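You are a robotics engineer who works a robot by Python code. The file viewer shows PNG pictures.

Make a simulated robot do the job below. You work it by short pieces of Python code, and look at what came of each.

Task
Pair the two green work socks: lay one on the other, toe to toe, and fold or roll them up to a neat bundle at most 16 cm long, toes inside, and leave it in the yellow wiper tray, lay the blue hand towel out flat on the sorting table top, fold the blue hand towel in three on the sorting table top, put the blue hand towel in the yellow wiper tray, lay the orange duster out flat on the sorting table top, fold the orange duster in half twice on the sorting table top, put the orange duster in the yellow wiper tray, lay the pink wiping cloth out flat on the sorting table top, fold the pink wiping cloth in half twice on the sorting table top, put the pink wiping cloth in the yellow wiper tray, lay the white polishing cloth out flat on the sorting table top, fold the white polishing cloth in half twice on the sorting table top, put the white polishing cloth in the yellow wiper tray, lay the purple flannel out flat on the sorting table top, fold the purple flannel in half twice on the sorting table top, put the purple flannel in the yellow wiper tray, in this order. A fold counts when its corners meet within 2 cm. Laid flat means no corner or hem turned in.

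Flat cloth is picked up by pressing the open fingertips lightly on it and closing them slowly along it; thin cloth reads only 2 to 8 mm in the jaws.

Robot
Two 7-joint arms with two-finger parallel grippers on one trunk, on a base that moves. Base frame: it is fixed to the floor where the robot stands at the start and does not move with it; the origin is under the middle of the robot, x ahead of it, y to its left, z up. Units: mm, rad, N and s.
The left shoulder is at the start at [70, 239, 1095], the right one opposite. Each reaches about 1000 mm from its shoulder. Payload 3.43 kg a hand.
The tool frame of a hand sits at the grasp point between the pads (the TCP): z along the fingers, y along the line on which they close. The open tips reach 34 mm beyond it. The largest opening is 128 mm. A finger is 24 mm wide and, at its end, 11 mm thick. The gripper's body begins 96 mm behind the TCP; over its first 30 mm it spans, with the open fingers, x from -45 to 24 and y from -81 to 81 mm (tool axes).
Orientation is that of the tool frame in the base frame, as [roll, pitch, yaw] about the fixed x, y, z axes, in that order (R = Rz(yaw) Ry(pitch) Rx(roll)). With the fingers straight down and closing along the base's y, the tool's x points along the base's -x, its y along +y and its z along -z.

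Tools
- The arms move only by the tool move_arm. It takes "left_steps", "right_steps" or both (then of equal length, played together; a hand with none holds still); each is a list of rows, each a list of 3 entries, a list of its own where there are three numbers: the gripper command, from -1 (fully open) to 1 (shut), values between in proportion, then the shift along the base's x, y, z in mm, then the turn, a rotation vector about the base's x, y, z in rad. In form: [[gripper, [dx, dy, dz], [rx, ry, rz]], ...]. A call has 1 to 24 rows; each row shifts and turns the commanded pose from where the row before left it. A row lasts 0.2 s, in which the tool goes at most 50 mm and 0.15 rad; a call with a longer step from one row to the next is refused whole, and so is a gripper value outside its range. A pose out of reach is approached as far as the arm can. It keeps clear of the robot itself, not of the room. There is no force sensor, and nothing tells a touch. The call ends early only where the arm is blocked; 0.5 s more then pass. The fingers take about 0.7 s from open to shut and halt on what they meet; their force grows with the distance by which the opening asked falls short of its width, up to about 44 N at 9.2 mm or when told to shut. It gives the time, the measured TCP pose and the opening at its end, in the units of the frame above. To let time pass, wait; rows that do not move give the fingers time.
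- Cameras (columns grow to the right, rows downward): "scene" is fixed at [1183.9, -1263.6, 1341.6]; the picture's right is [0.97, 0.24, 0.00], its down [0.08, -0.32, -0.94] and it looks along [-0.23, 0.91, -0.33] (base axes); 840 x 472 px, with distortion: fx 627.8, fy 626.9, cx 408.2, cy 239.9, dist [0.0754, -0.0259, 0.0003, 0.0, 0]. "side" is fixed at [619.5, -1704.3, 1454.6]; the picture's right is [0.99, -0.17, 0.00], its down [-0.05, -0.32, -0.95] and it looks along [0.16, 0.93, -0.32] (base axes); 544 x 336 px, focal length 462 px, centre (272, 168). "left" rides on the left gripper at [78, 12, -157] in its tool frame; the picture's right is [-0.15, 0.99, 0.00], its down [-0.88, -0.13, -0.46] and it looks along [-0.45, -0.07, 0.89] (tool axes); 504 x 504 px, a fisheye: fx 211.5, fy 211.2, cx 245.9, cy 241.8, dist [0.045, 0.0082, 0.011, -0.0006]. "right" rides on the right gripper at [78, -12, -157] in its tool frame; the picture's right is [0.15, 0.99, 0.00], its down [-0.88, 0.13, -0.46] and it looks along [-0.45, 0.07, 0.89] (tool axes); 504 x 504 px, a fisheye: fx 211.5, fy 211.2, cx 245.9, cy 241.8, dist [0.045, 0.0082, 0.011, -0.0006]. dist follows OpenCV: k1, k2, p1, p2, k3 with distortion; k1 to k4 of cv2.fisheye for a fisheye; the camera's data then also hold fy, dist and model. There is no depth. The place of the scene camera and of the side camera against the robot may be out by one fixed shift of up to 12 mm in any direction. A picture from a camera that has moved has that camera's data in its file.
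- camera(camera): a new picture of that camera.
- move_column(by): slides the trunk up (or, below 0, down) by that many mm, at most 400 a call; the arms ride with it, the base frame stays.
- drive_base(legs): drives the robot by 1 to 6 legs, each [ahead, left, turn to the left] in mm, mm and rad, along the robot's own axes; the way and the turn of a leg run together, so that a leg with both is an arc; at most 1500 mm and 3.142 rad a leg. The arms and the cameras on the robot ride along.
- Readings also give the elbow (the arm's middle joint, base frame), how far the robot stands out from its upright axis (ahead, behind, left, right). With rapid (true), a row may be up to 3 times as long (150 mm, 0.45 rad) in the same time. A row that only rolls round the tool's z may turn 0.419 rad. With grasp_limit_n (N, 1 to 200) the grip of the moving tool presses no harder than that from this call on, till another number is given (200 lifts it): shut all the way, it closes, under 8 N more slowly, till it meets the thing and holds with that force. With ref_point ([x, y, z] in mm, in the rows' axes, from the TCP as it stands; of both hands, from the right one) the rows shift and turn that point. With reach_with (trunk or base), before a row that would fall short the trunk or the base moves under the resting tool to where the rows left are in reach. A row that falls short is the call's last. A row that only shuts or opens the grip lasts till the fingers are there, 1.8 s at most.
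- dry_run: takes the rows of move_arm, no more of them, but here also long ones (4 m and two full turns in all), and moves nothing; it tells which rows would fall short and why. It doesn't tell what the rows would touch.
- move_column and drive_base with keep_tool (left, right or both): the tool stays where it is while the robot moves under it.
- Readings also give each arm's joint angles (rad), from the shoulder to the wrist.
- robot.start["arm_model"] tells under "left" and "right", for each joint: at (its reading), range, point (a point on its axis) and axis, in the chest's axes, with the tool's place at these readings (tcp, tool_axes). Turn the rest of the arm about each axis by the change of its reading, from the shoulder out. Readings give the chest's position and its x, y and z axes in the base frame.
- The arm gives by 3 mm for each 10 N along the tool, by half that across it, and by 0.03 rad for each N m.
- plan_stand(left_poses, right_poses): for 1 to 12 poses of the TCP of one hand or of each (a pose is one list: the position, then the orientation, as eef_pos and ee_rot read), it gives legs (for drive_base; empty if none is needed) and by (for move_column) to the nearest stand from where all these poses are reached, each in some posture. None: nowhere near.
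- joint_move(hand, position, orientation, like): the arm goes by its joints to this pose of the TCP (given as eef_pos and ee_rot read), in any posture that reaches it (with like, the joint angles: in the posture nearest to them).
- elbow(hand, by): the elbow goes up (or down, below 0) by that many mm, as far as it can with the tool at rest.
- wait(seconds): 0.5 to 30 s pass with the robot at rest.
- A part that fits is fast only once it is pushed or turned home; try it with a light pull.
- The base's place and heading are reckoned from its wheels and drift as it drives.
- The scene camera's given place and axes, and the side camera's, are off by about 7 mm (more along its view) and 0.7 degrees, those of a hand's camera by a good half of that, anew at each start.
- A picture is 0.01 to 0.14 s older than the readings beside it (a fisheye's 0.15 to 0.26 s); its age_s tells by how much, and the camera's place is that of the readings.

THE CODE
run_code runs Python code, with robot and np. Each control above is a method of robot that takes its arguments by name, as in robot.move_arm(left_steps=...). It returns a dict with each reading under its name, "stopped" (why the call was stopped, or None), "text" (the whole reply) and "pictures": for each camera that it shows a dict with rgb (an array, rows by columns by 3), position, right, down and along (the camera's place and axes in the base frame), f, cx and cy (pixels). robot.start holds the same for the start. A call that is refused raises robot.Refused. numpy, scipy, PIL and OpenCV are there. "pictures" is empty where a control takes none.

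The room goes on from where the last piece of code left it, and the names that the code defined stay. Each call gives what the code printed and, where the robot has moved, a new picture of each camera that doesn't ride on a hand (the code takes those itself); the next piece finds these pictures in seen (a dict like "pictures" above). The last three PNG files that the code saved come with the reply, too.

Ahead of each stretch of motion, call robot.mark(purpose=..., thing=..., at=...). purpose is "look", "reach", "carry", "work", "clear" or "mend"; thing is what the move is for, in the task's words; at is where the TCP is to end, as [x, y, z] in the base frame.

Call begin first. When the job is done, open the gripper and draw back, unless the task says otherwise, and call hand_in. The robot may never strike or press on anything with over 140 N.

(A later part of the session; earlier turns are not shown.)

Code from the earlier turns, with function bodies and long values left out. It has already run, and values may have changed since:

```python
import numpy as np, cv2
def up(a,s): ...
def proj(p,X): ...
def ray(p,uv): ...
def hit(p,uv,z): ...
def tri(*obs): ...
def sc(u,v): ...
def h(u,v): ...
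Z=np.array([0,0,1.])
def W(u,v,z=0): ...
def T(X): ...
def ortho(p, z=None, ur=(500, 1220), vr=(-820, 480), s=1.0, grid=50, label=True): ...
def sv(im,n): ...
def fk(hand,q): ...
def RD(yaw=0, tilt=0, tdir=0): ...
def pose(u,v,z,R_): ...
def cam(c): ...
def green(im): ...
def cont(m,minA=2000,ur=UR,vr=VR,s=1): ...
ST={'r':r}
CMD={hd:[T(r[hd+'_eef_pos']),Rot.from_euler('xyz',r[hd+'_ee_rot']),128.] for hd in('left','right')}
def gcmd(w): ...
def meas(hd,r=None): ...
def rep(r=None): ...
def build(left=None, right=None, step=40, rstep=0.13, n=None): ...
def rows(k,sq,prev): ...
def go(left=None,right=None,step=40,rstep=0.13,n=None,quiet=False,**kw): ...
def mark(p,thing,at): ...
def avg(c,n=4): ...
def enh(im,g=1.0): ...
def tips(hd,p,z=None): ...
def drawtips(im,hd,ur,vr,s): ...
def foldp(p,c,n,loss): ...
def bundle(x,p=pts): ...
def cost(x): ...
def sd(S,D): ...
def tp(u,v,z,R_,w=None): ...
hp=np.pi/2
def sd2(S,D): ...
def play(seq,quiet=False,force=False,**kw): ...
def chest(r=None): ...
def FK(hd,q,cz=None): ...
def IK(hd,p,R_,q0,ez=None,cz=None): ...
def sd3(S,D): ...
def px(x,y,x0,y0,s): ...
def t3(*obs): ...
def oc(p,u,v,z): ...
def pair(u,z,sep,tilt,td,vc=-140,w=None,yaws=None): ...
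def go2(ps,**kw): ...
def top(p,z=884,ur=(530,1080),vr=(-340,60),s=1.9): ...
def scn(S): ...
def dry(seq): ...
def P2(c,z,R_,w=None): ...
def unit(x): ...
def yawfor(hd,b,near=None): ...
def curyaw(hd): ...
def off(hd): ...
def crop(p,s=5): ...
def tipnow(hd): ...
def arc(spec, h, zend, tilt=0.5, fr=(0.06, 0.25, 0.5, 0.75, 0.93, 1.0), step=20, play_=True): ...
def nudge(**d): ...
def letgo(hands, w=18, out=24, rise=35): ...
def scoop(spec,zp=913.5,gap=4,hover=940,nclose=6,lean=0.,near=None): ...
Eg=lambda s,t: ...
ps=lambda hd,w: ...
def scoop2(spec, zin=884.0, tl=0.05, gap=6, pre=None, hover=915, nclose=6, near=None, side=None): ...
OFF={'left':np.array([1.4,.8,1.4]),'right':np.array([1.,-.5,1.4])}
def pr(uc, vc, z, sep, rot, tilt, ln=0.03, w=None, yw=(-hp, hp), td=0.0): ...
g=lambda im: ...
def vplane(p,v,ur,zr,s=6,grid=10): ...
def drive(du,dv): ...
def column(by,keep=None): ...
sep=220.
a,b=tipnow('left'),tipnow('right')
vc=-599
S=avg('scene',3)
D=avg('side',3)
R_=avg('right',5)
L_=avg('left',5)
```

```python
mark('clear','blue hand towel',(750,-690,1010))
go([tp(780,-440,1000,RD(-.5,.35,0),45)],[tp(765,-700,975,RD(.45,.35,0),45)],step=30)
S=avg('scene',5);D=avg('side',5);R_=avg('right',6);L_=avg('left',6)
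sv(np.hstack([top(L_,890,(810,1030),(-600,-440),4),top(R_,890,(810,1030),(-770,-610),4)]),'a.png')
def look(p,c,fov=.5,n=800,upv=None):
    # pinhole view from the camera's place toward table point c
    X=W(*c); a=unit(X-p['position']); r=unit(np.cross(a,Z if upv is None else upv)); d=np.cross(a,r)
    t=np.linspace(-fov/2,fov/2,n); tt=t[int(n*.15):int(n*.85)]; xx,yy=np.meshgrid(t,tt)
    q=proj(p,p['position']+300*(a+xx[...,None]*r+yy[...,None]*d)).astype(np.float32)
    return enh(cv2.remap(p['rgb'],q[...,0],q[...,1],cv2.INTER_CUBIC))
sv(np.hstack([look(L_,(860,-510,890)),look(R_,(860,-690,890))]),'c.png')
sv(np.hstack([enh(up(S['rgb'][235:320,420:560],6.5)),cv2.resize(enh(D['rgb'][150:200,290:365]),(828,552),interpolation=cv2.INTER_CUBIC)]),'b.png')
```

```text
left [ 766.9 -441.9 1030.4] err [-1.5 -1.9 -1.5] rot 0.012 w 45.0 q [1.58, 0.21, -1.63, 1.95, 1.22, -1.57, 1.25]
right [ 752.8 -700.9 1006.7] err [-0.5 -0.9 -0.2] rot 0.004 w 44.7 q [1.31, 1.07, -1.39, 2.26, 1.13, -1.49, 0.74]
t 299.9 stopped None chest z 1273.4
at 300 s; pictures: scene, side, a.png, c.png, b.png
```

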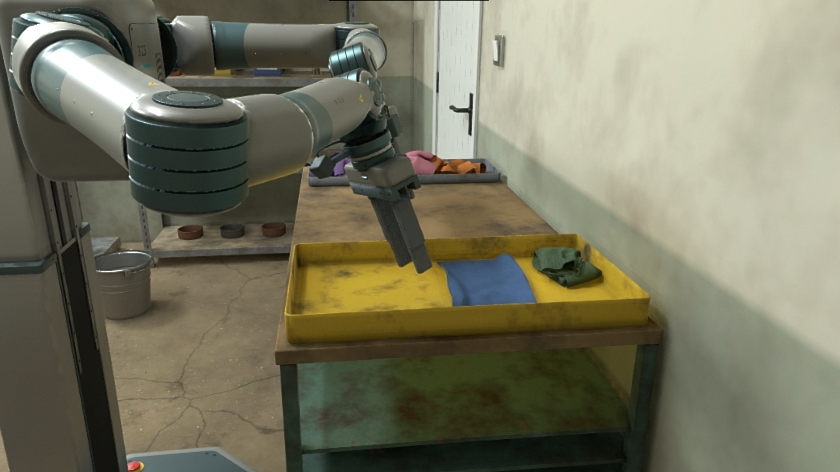

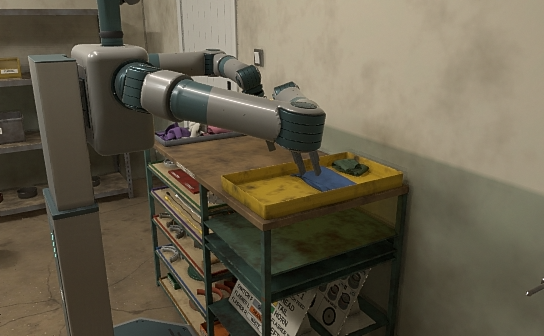

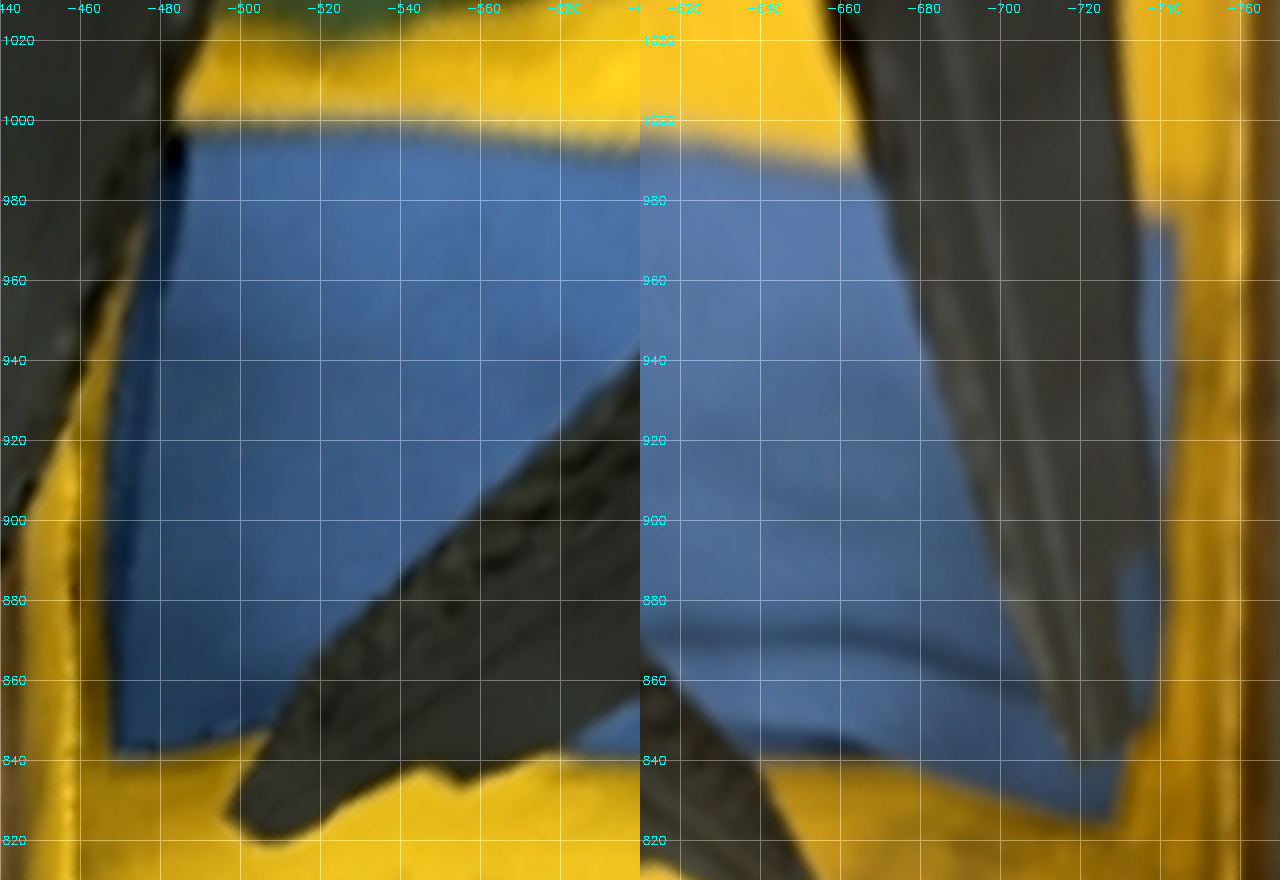

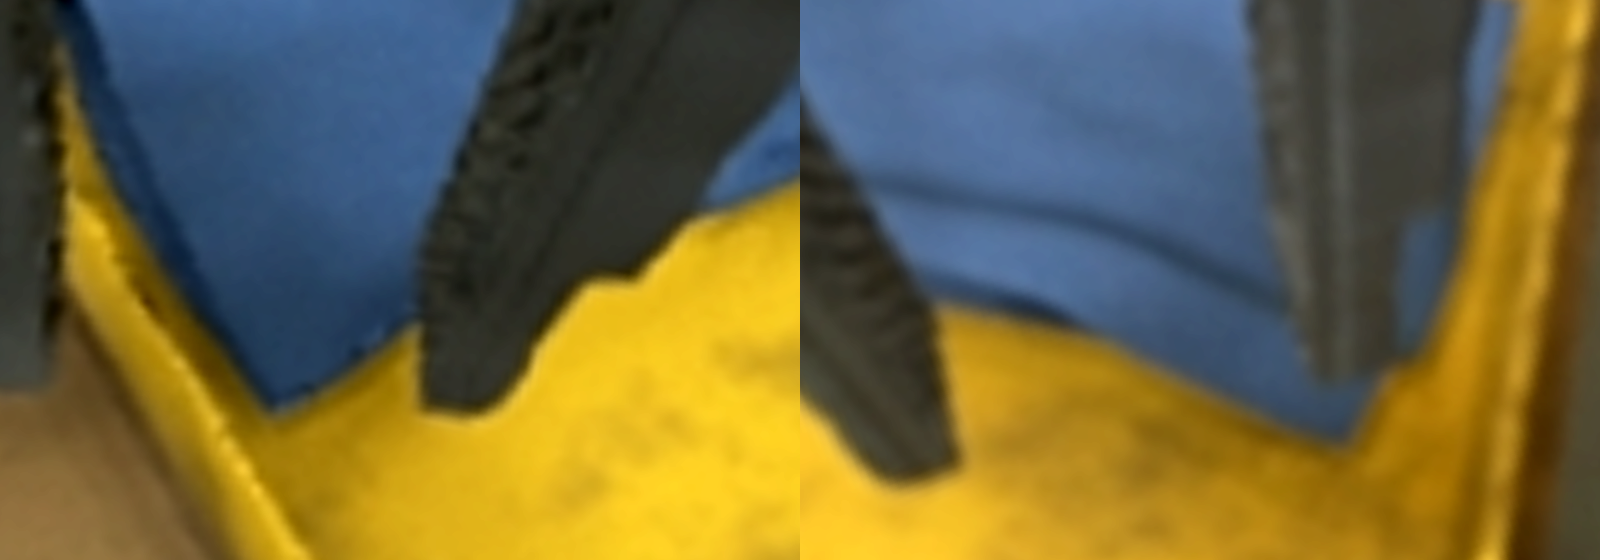

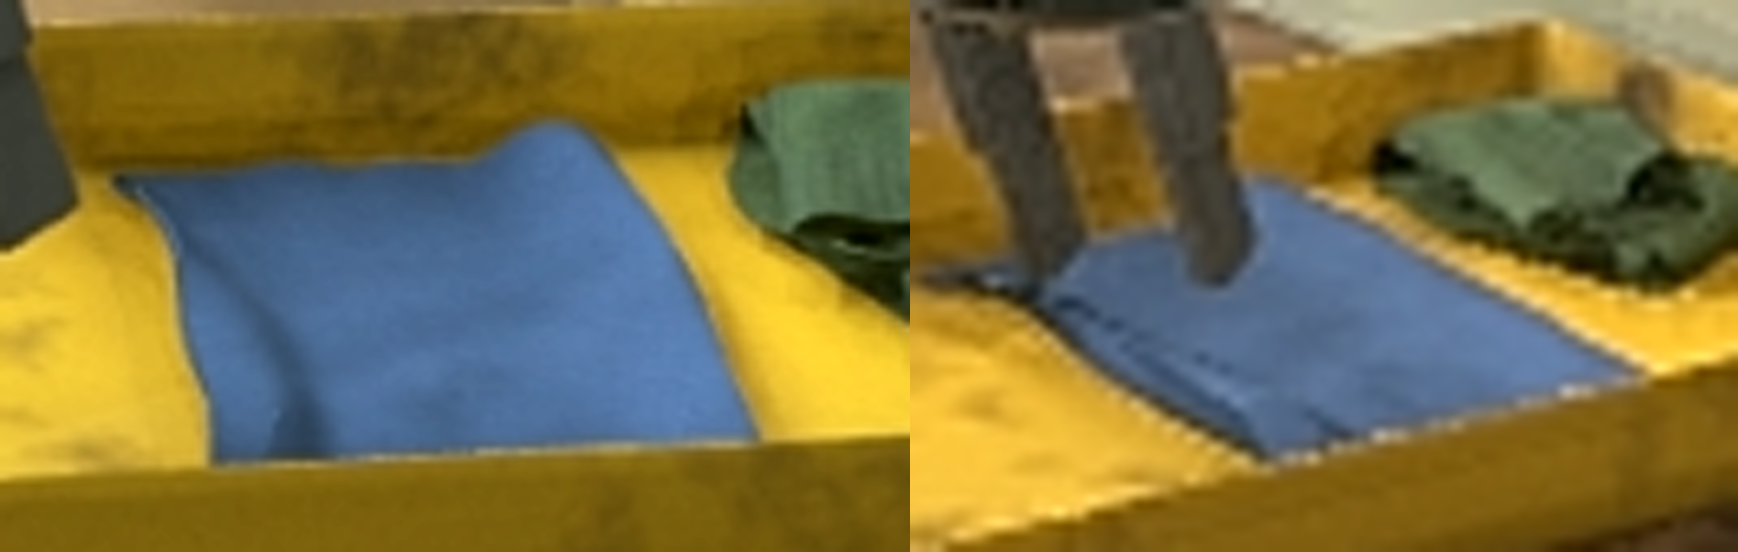

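```python
mark('mend','blue hand towel',(815,-715,922))
Rp=RD(hp,.25,0)
go(right=[tp(790,-712,930,RD(1.2,.3,0),10),tp(797,-715,896,Rp,0)],step=[30,15])
R_=avg('right',8)
sv(np.hstack([top(R_,890,(800,1000),(-770,-640),4.5),cv2.resize(look(R_,(845,-725,890),.4,900),(1000,700))[np.minimum(np.arange(900),699)]]),'a.png')
```

```text
left [ 767.  -442.1 1030.2] err [-1.3 -2.1 -1.7] rot 0.011 w 45.0 q [1.58, 0.21, -1.63, 1.95, 1.21, -1.57, 1.25]
right [ 789.2 -716.3  928.9] err [ 0.6 -1.3 -0. ] rot 0.003 w 0.0 q [1.32, 1.01, -1.56, 2.03, 1.13, -1.32, -0.49]
t 302.1 stopped None chest z 1273.8
at 302 s; pictures: scene, side, a.png
```

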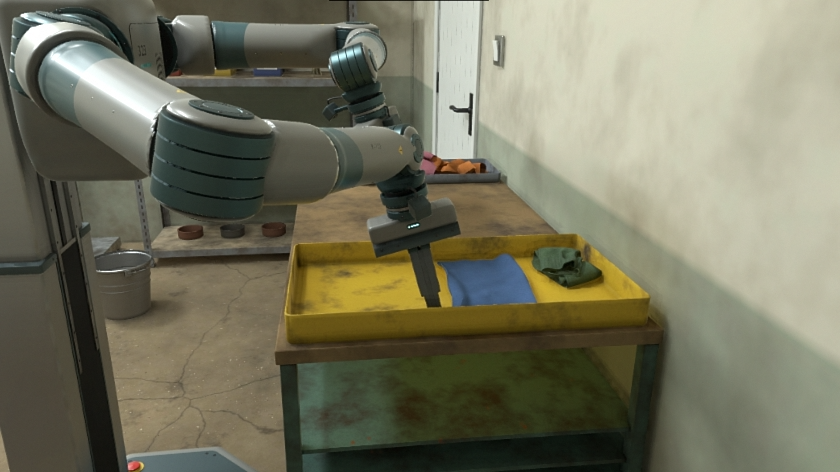

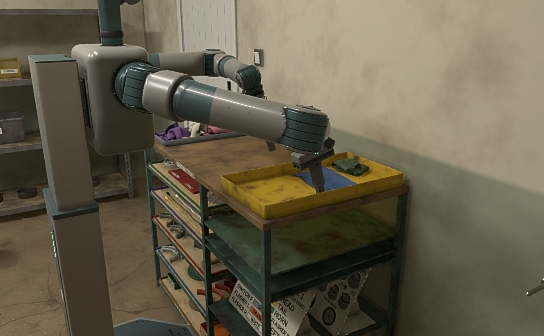

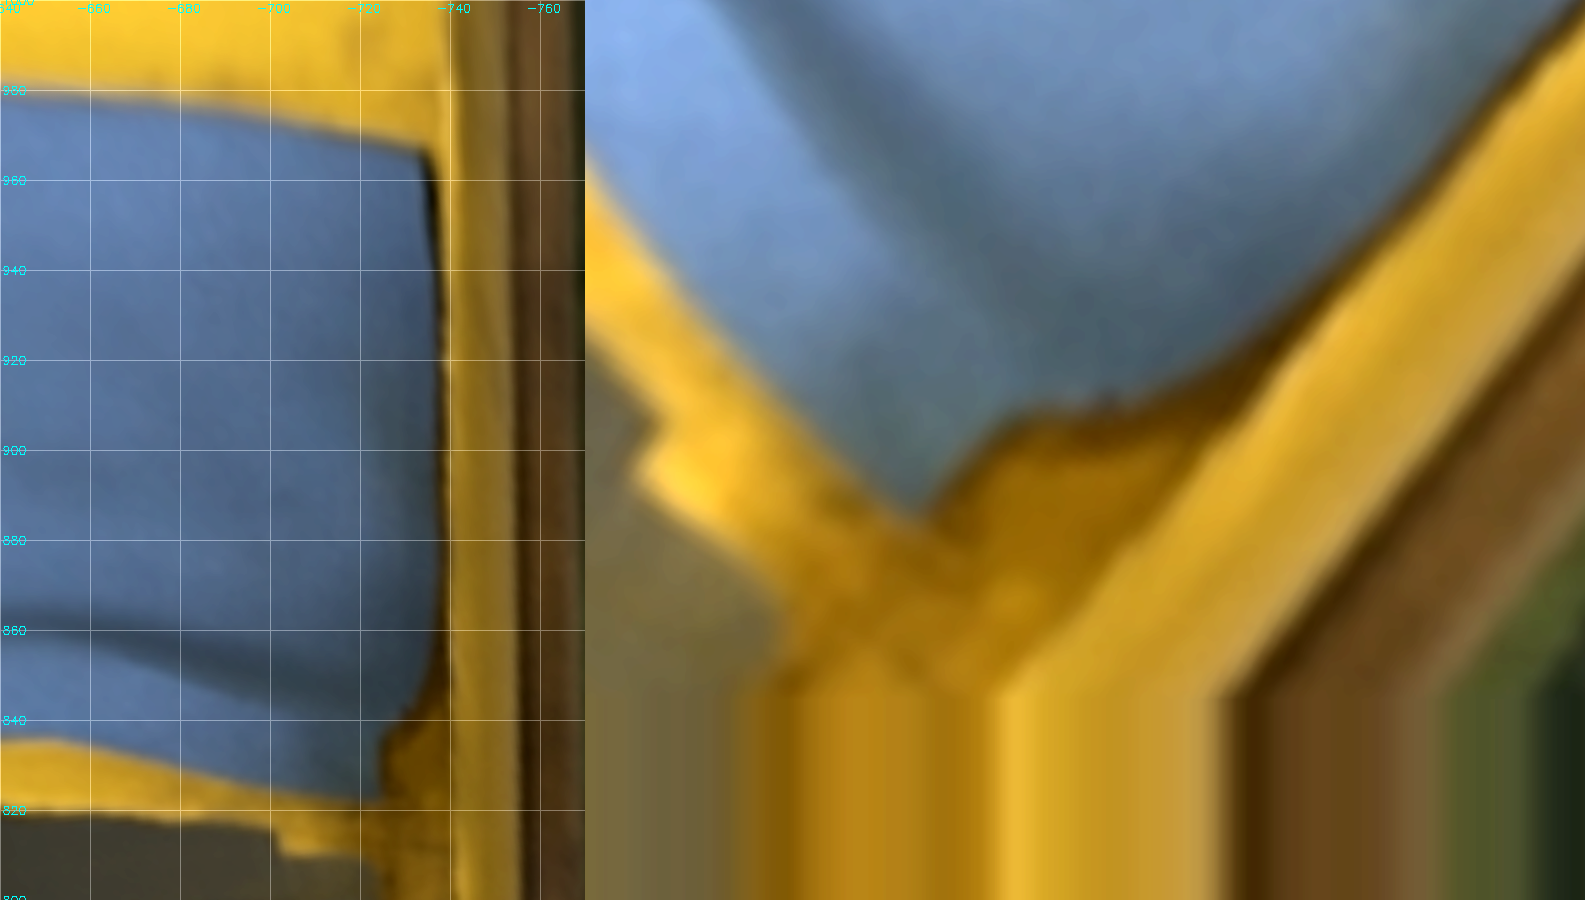

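```python
Rp=RD(hp,.06,0)
go(right=[tp(820,-714,922,RD(hp,.18,0)),tp(874,-712,915,Rp),tp(874,-712,888.5,Rp)],step=[25,25,9])
a=avg('right',5)
go(right=[tp(887,-710,888.5,Rp)],step=6)
R_=avg('right',5)
sv(np.hstack([top(x,890,(800,1000),(-770,-640),4.5) for x in (a,R_)]),'a.png')
```

```text
left [ 767.1 -441.9 1030.2] err [-1.3 -1.9 -1.7] rot 0.011 w 45.0 q [1.58, 0.21, -1.63, 1.95, 1.21, -1.57, 1.25]
right [ 872.3 -713.4  921.8] err [ 0.3 -1.4 -0.6] rot 0.006 w 0.0 q [1.37, 0.81, -1.56, 1.59, 1.38, -1.4, -0.78]
t 304.0 stopped None chest z 1273.6
left [ 766.8 -442.1 1030.3] err [-1.5 -2.1 -1.6] rot 0.011 w 45.0 q [1.58, 0.21, -1.63, 1.95, 1.21, -1.57, 1.25]
right [ 884.7 -712.3  922.2] err [-0.2 -2.3 -0.2] rot 0.005 w 0.0 q [1.37, 0.78, -1.55, 1.54, 1.38, -1.4, -0.8]
t 305.2 stopped None chest z 1273.5
at 305 s; pictures: scene, side, a.png
```

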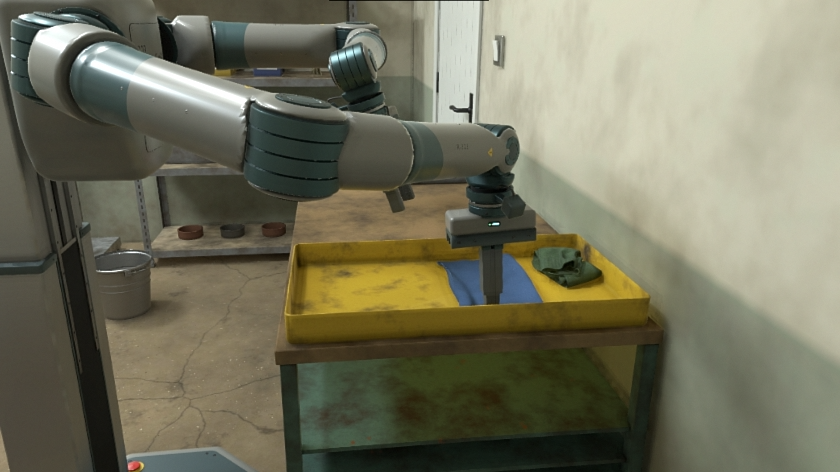

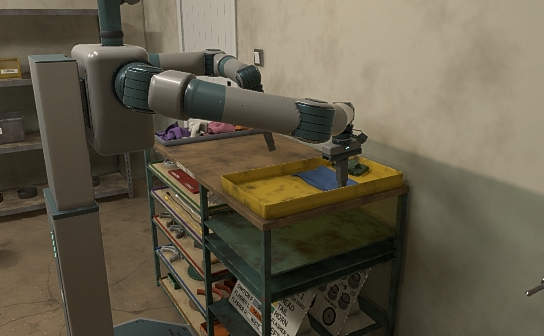

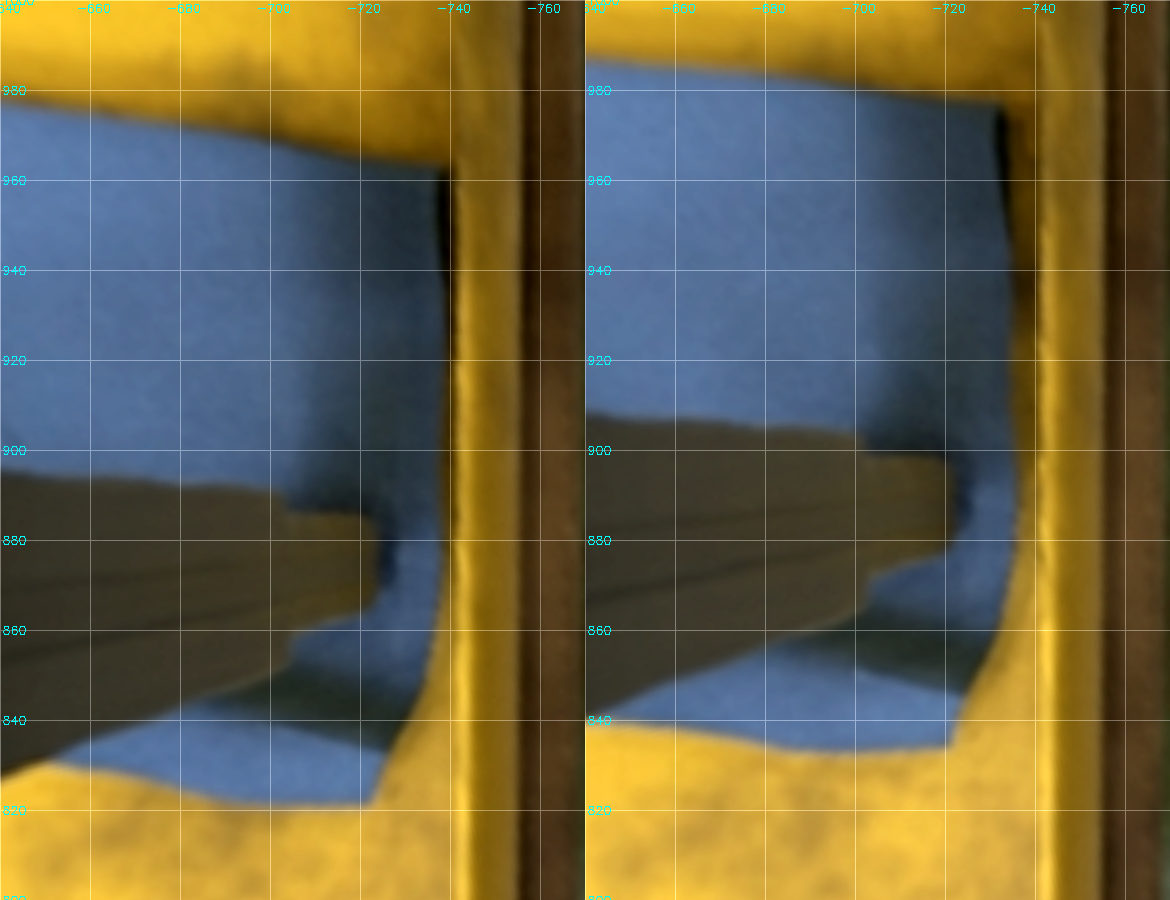

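```python
L0=avg('left',8)
mark('clear','blue hand towel',(700,-640,990))
go(right=[tp(885,-710,925,Rp),tp(800,-680,950,RD(.8,.25,0),30),tp(715,-640,960,RD(0,.45,0),45)],step=[15,30,30])
R_=avg('right',10);L_=avg('left',8)
sv(np.hstack([look(R_,(845,-690,890),.45,800),look(L_,(845,-690,890),.3,800)]),'a.png')
sv(top(R_,890,(800,1020),(-770,-440),4),'b.png')
print(T(R_['position']))
```

```text
left [ 766.9 -442.1 1030.3] err [-1.5 -2.1 -1.6] rot 0.011 w 45.0 q [1.57, 0.21, -1.64, 1.95, 1.21, -1.56, 1.25]
right [ 698.7 -642.7  990.7] err [-1.5 -2.7  0.1] rot 0.006 w 44.9 q [1.22, 0.97, -1.41, 2.48, 0.9, -1.6, 1.46]
t 309.5 stopped None chest z 1277.2
[ 560.82460361 -656.27510541 1100.2       ]
at 310 s; pictures: scene, side, a.png, b.png
```

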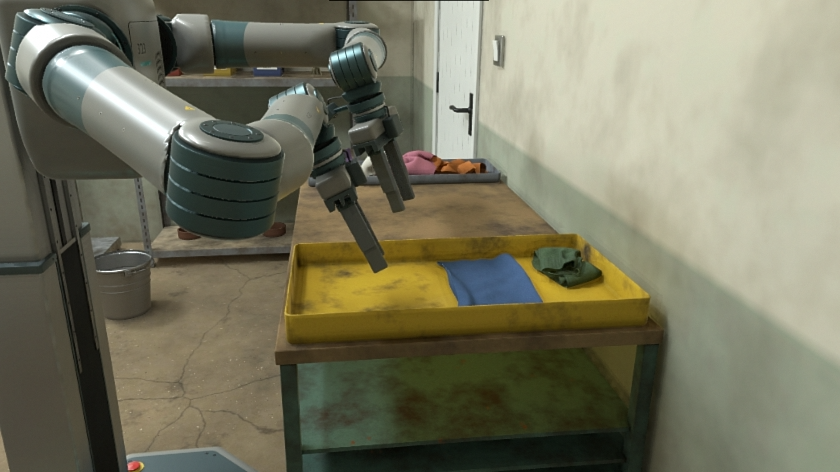

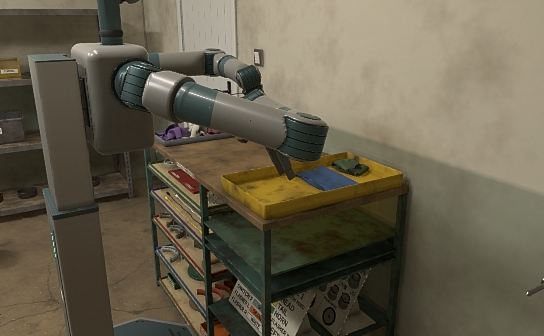

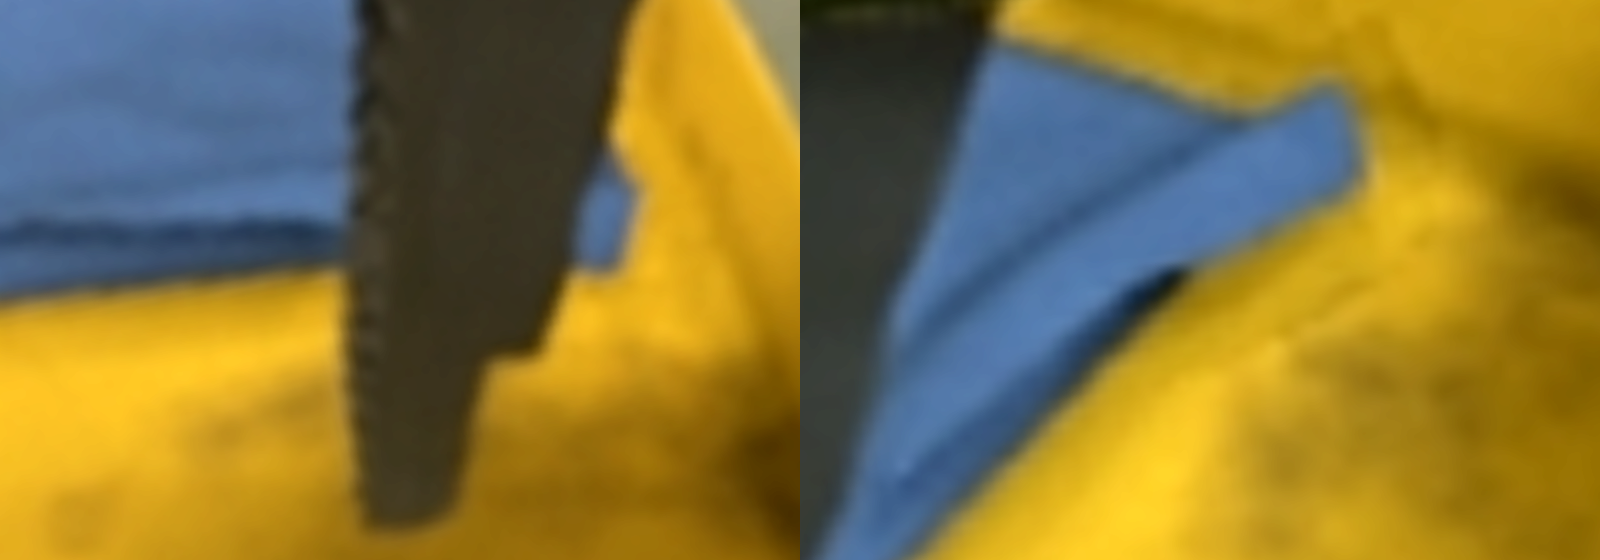

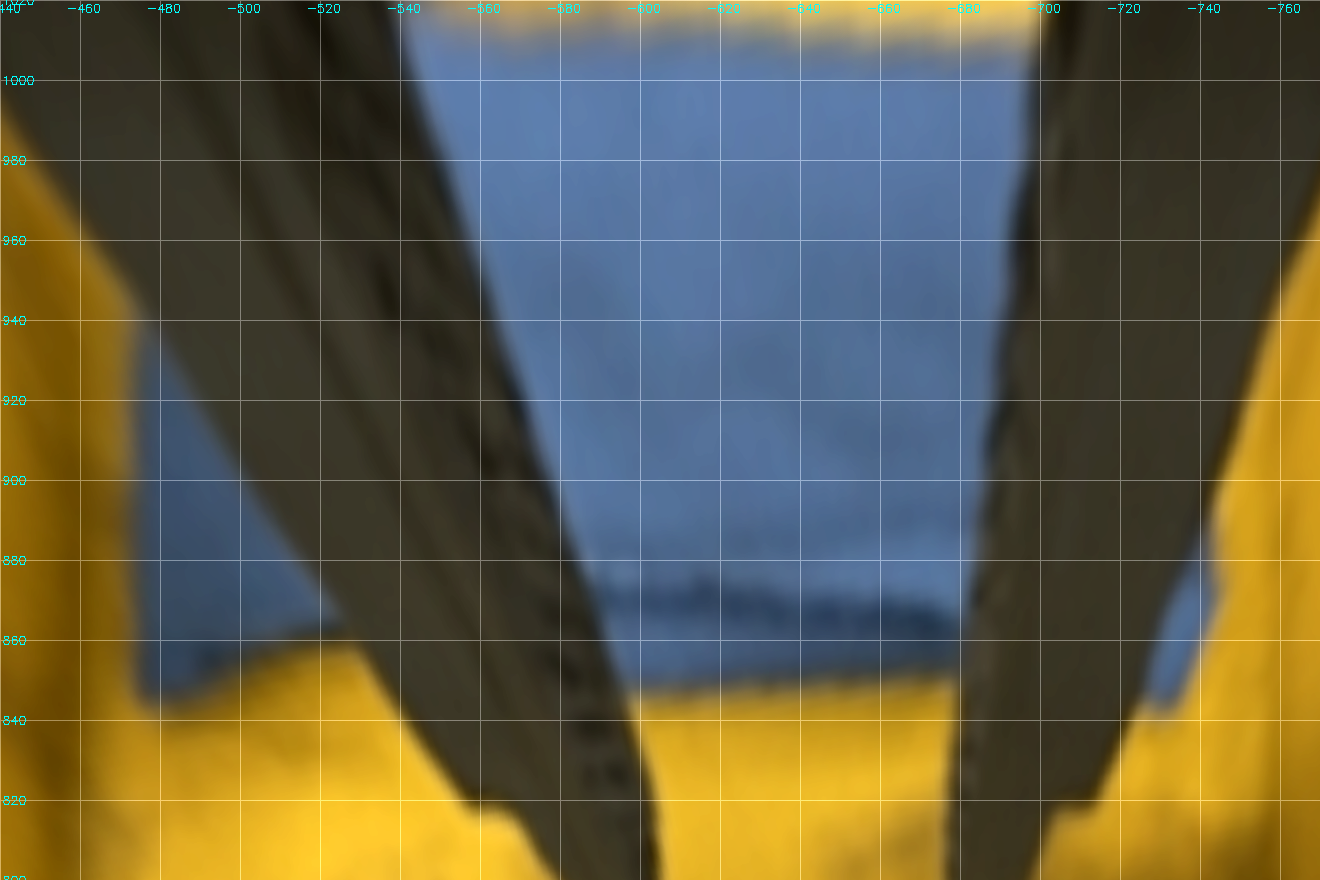

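```python
mark('reach','orange duster',(930,230,1060))
drive(0,262)
go([tp(860,60,1050,RD(-.3,.3,0),45),tp(950,235,1040,RD(0,.3,0),45)],[tp(740,-370,1000,RD(.8,.2,0),35),tp(760,-350,1040,RD(1.6,.1,0),31)],step=45)
L_=avg('left',6);S=avg('scene',6);D=avg('side',6)
sv(top(L_,915,(860,1170),(130,420),3.2),'a.png')
sv(np.vstack([enh(up(S['rgb'][140:195,385:510],11)),cv2.resize(enh(D['rgb'][110:140,200:270]),(1375,590),interpolation=cv2.INTER_CUBIC)]),'b.png')
sv(up(L_['rgb'],2),'c.png'); print(T(L_['position']))
```

```text
None {}
left [ 938.5  231.3 1070.6] err [-1.5 -3.7 -1.9] rot 0.014 w 45.0 q [1.58, 0.89, -1.53, 1.54, 1.4, -1.38, 0.67]
right [ 754.7 -354.  1072.5] err [-1.9 -4.  -1.3] rot 0.008 w 30.9 q [1.54, 0.8, -1.44, 2.09, 1.51, -1.65, -0.33]
t 316.3 stopped None chest z 1276.2
[ 818.05233874  245.19916615 1198.5       ]
at 316 s; pictures: scene, side, a.png, b.png, c.png
```

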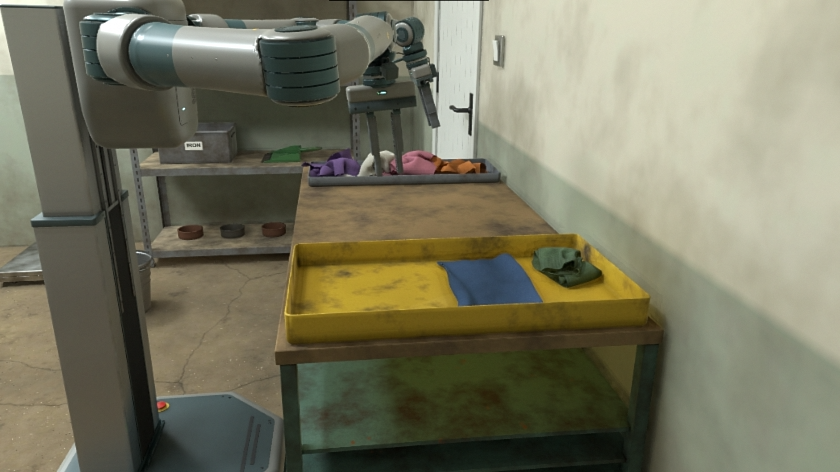

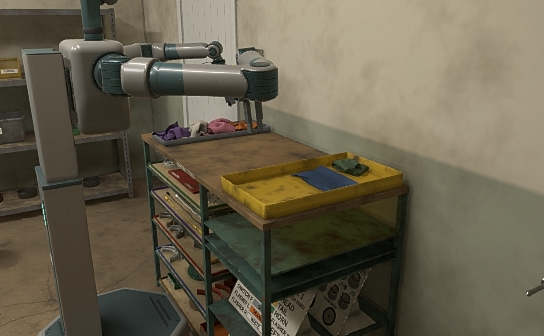

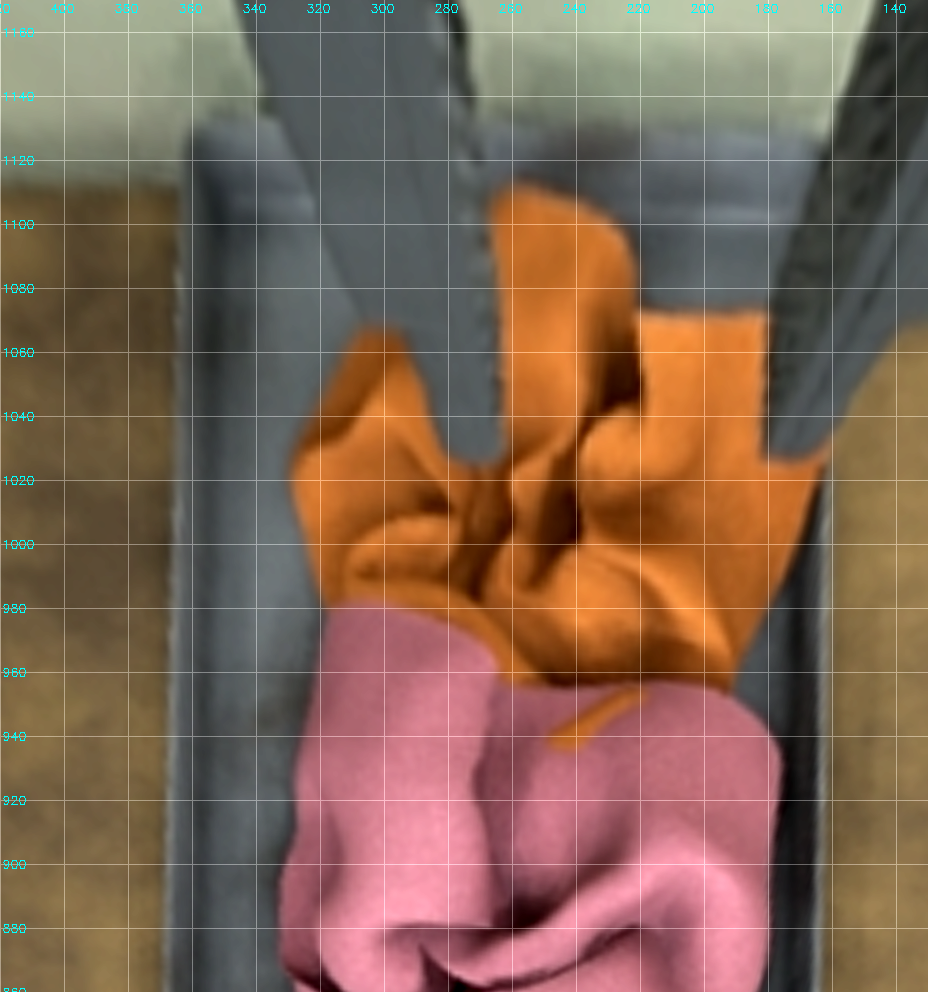

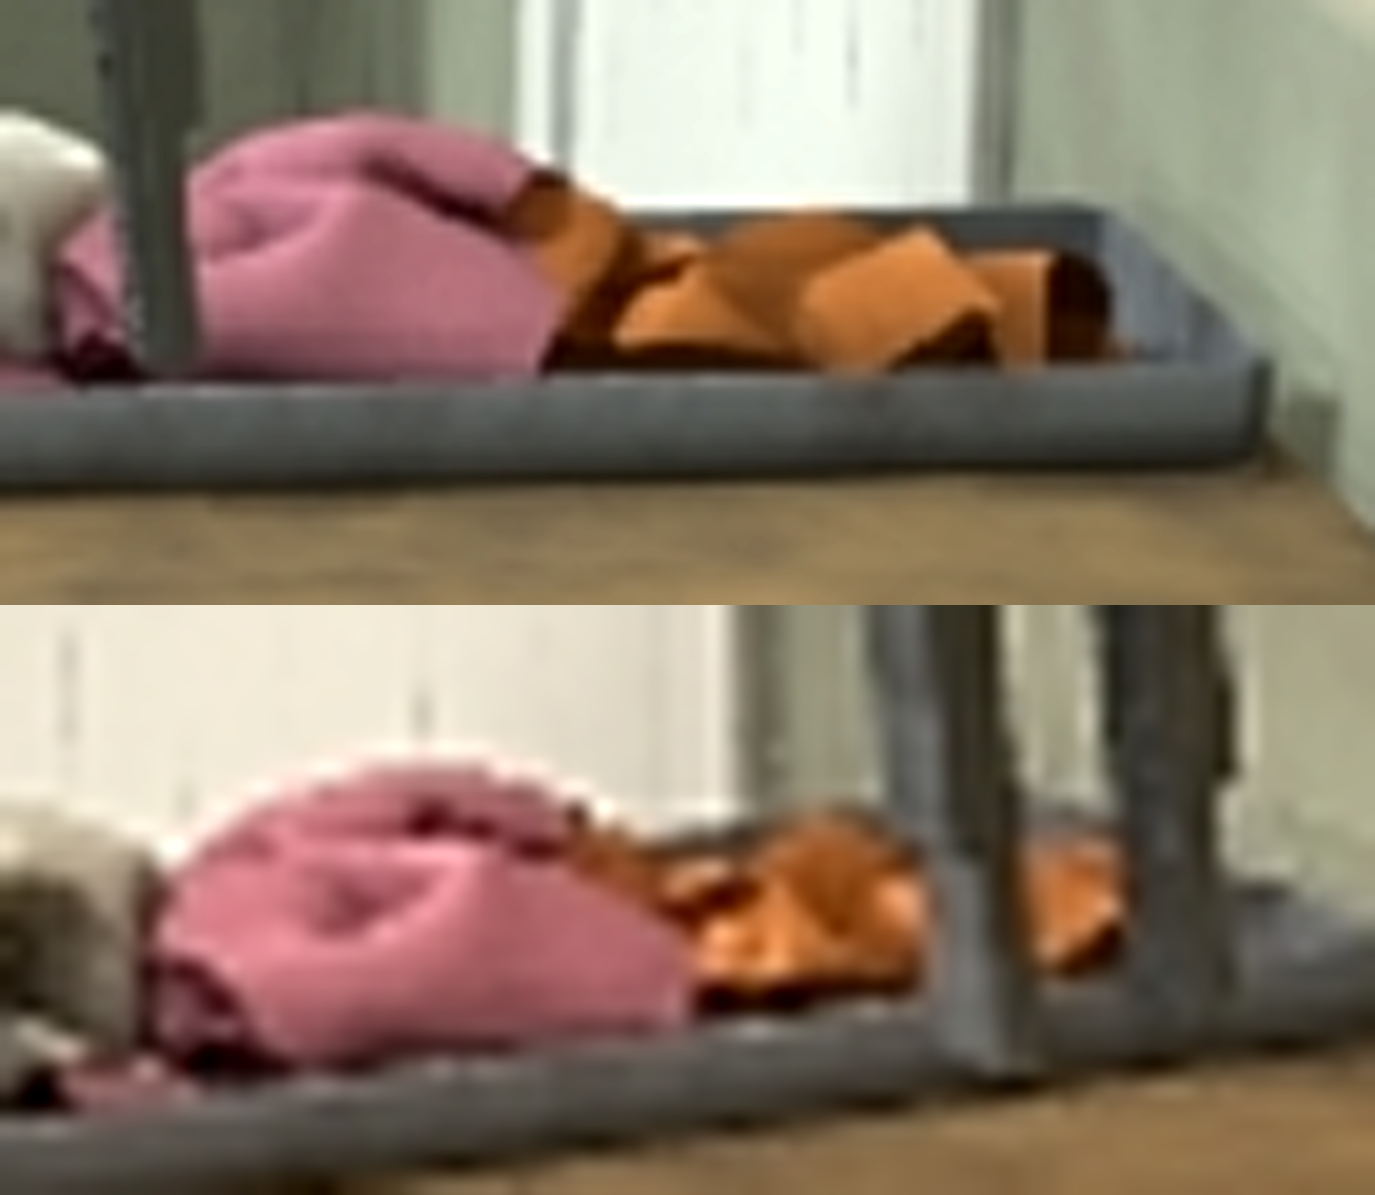

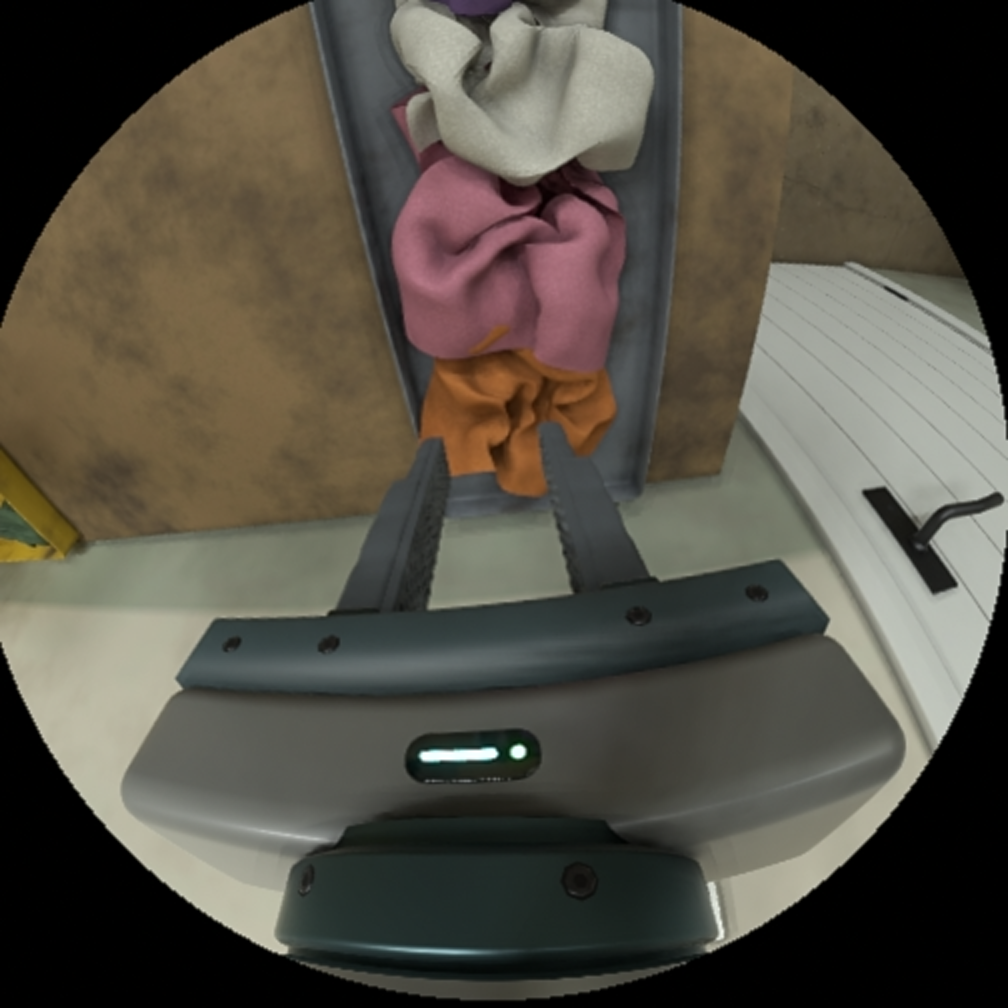

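```python
def rezero():
    for h in CMD:
        p,R_,w=meas(h); CMD[h][0]=p.copy(); CMD[h][1]=R_; OFF[h]=np.zeros(3)
rezero()
La=L_
go([tp(1040,215,1000,RD(0,.25,0),100)],step=30)
L_=avg('left',8)
sv(np.hstack([top(La,915,(920,1140),(140,350),3.8),top(L_,915,(920,1140),(140,350),3.8)]),'a.png')
Rr=avg('right',8);S=avg('scene',8);D=avg('side',8)
sv(np.hstack([look(Rr,(1020,230,915),.3),look(D,(1020,230,915),.1)]),'b.png'); print(T(L_['position']))
```

```text
left [1029.7  214.6 1033.9] err [-1.9 -0.4  1. ] rot 0.003 w 99.7 q [1.54, 0.63, -1.55, 1.06, 1.44, -1.34, 0.45]
right [ 754.8 -353.7 1072.7] err [0.1 0.3 0.2] rot 0.002 w 30.9 q [1.54, 0.8, -1.44, 2.09, 1.51, -1.66, -0.33]
t 317.8 stopped None chest z 1275.1
[ 916.33539964  226.70890005 1166.6       ]
at 318 s; pictures: scene, side, a.png, b.png
```

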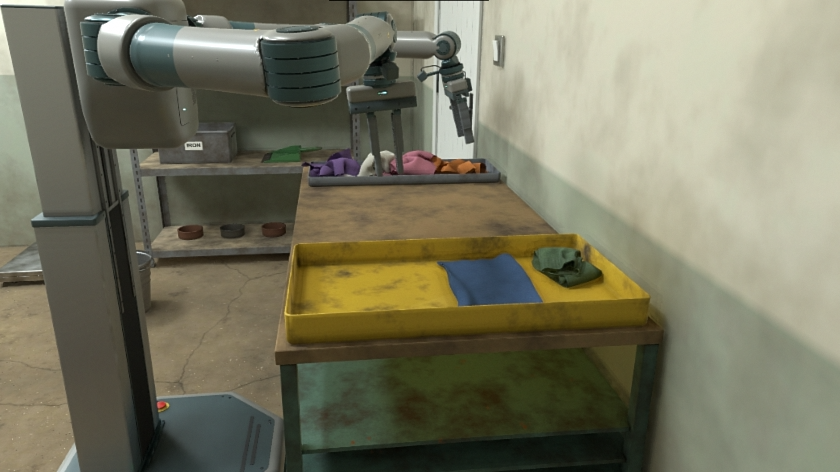

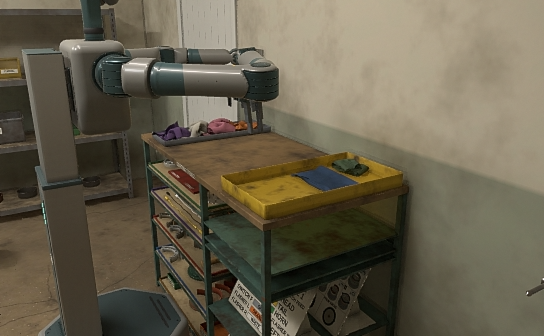

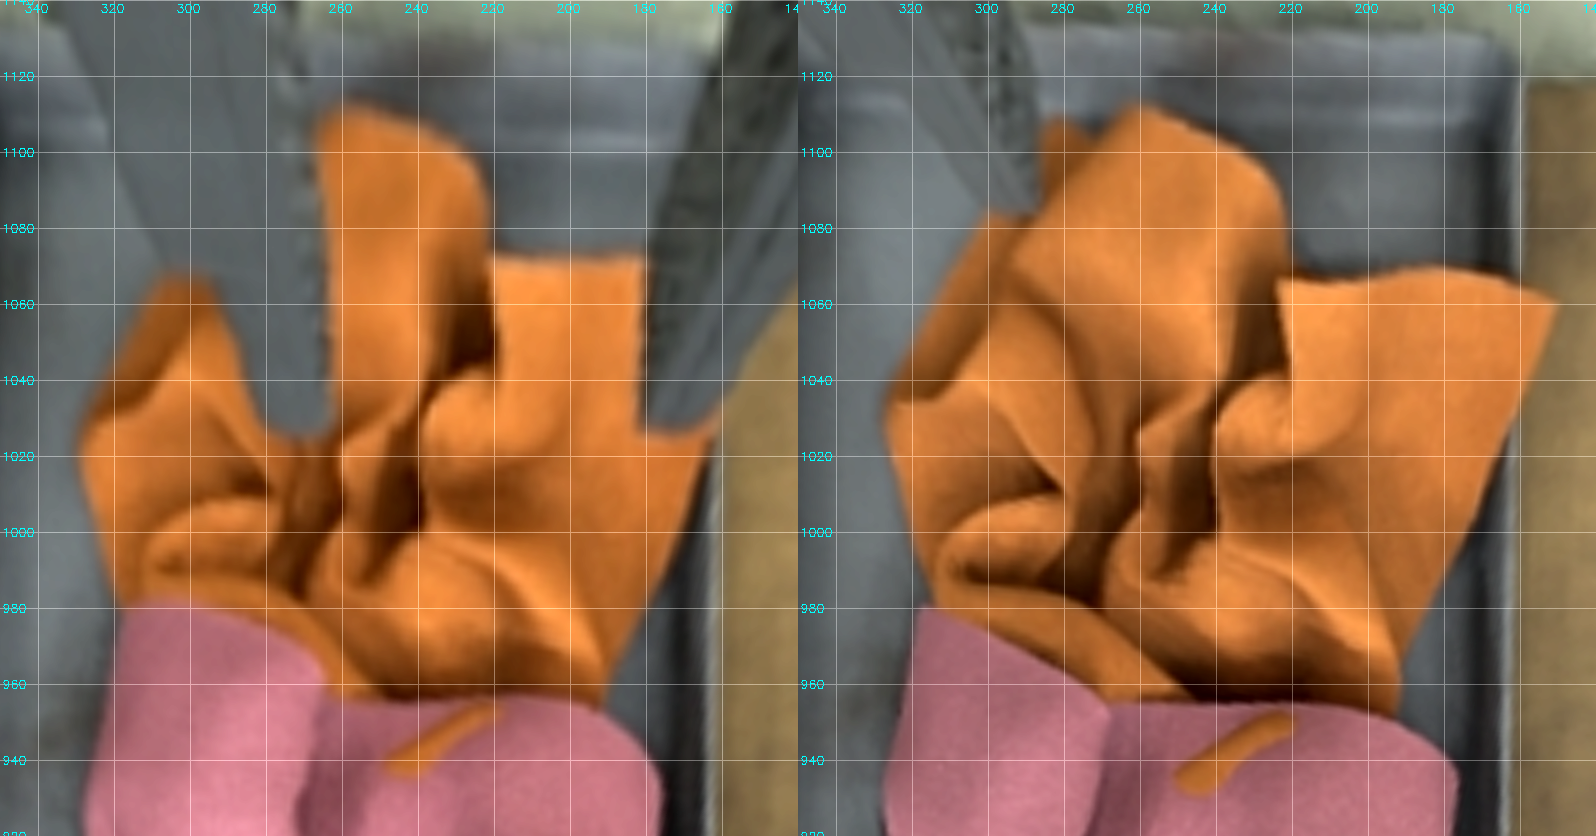

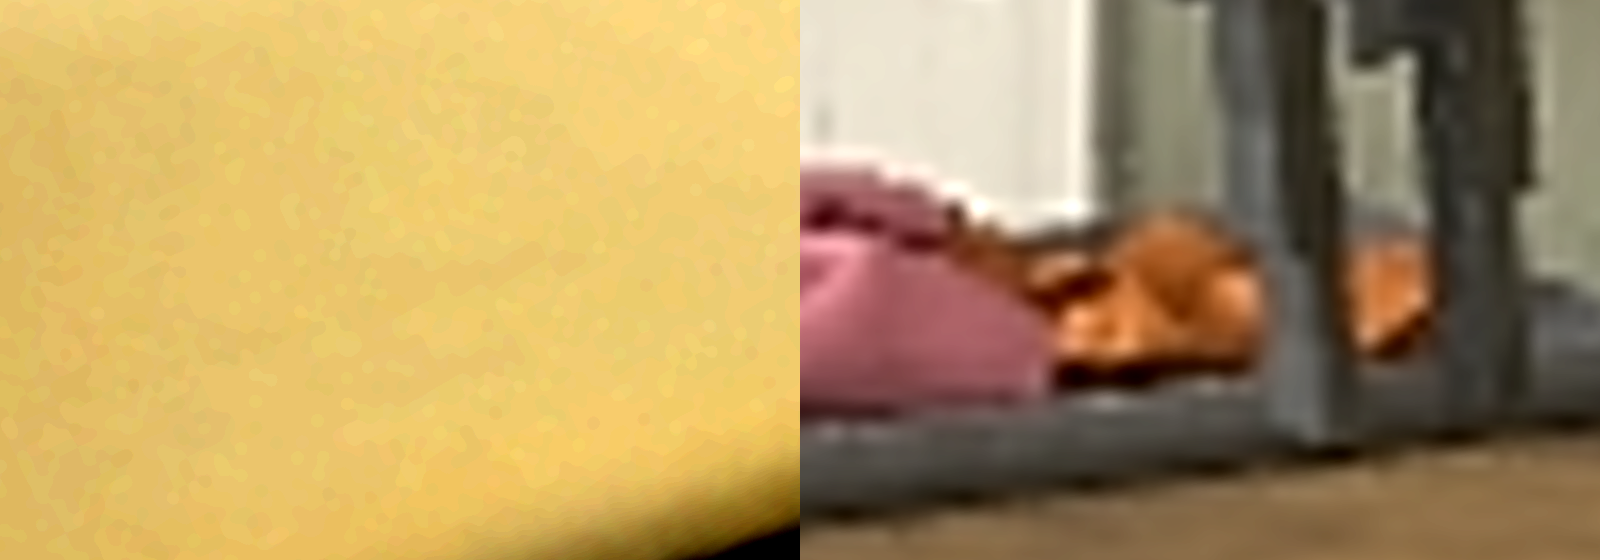

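```python
sp=lambda x,y:(S,np.array(px(x,y,385,140,11)))
print('corner',t3(oc(L_,1060,150,915),sp(997,308)))
print('far hem top',t3(oc(L_,1066,223,915),sp(928,228)), t3(oc(L_,1066,223,915),oc(La,1072,221,915)))
print('far hem mid',t3(oc(L_,1070,180,915),sp(975,280)))
def along(p,u,v,z,zs): 
    d=ray(p,proj(p,W(u,v,z))); return [T(p['position']+d*(zz-p['position'][2])/d[2]).round(1) for zz in zs]
im=enh(up(S['rgb'][150:190,440:505],18))
for (u,v) in [(1060,150),(1030,160),(1000,172),(1070,180),(1066,223)]:
    for X in along(L_,u,v,915,[900,910,920,930,940]):
        q=(proj(S,W(*(X+[6,0,2])))-[440,150]+.5)*18; cv2.circle(im,tuple(int(x) for x in q),4,(0,255,255) if X[2]==920 else (0,0,255),-1)
sv(im,'a.png')
```

```text
corner (array([1063. ,  151. ,  923.9]), [7.0, 7.0])
far hem top (array([1062. ,  222.8,  931.1]), [4.8, 4.8]) (array([1053.6,  223. ,  935.6]), [0.3, 0.3])
far hem mid (array([1067.1,  181.5,  926.3]), [3.4, 3.4])
at 318 s; pictures: a.png
```

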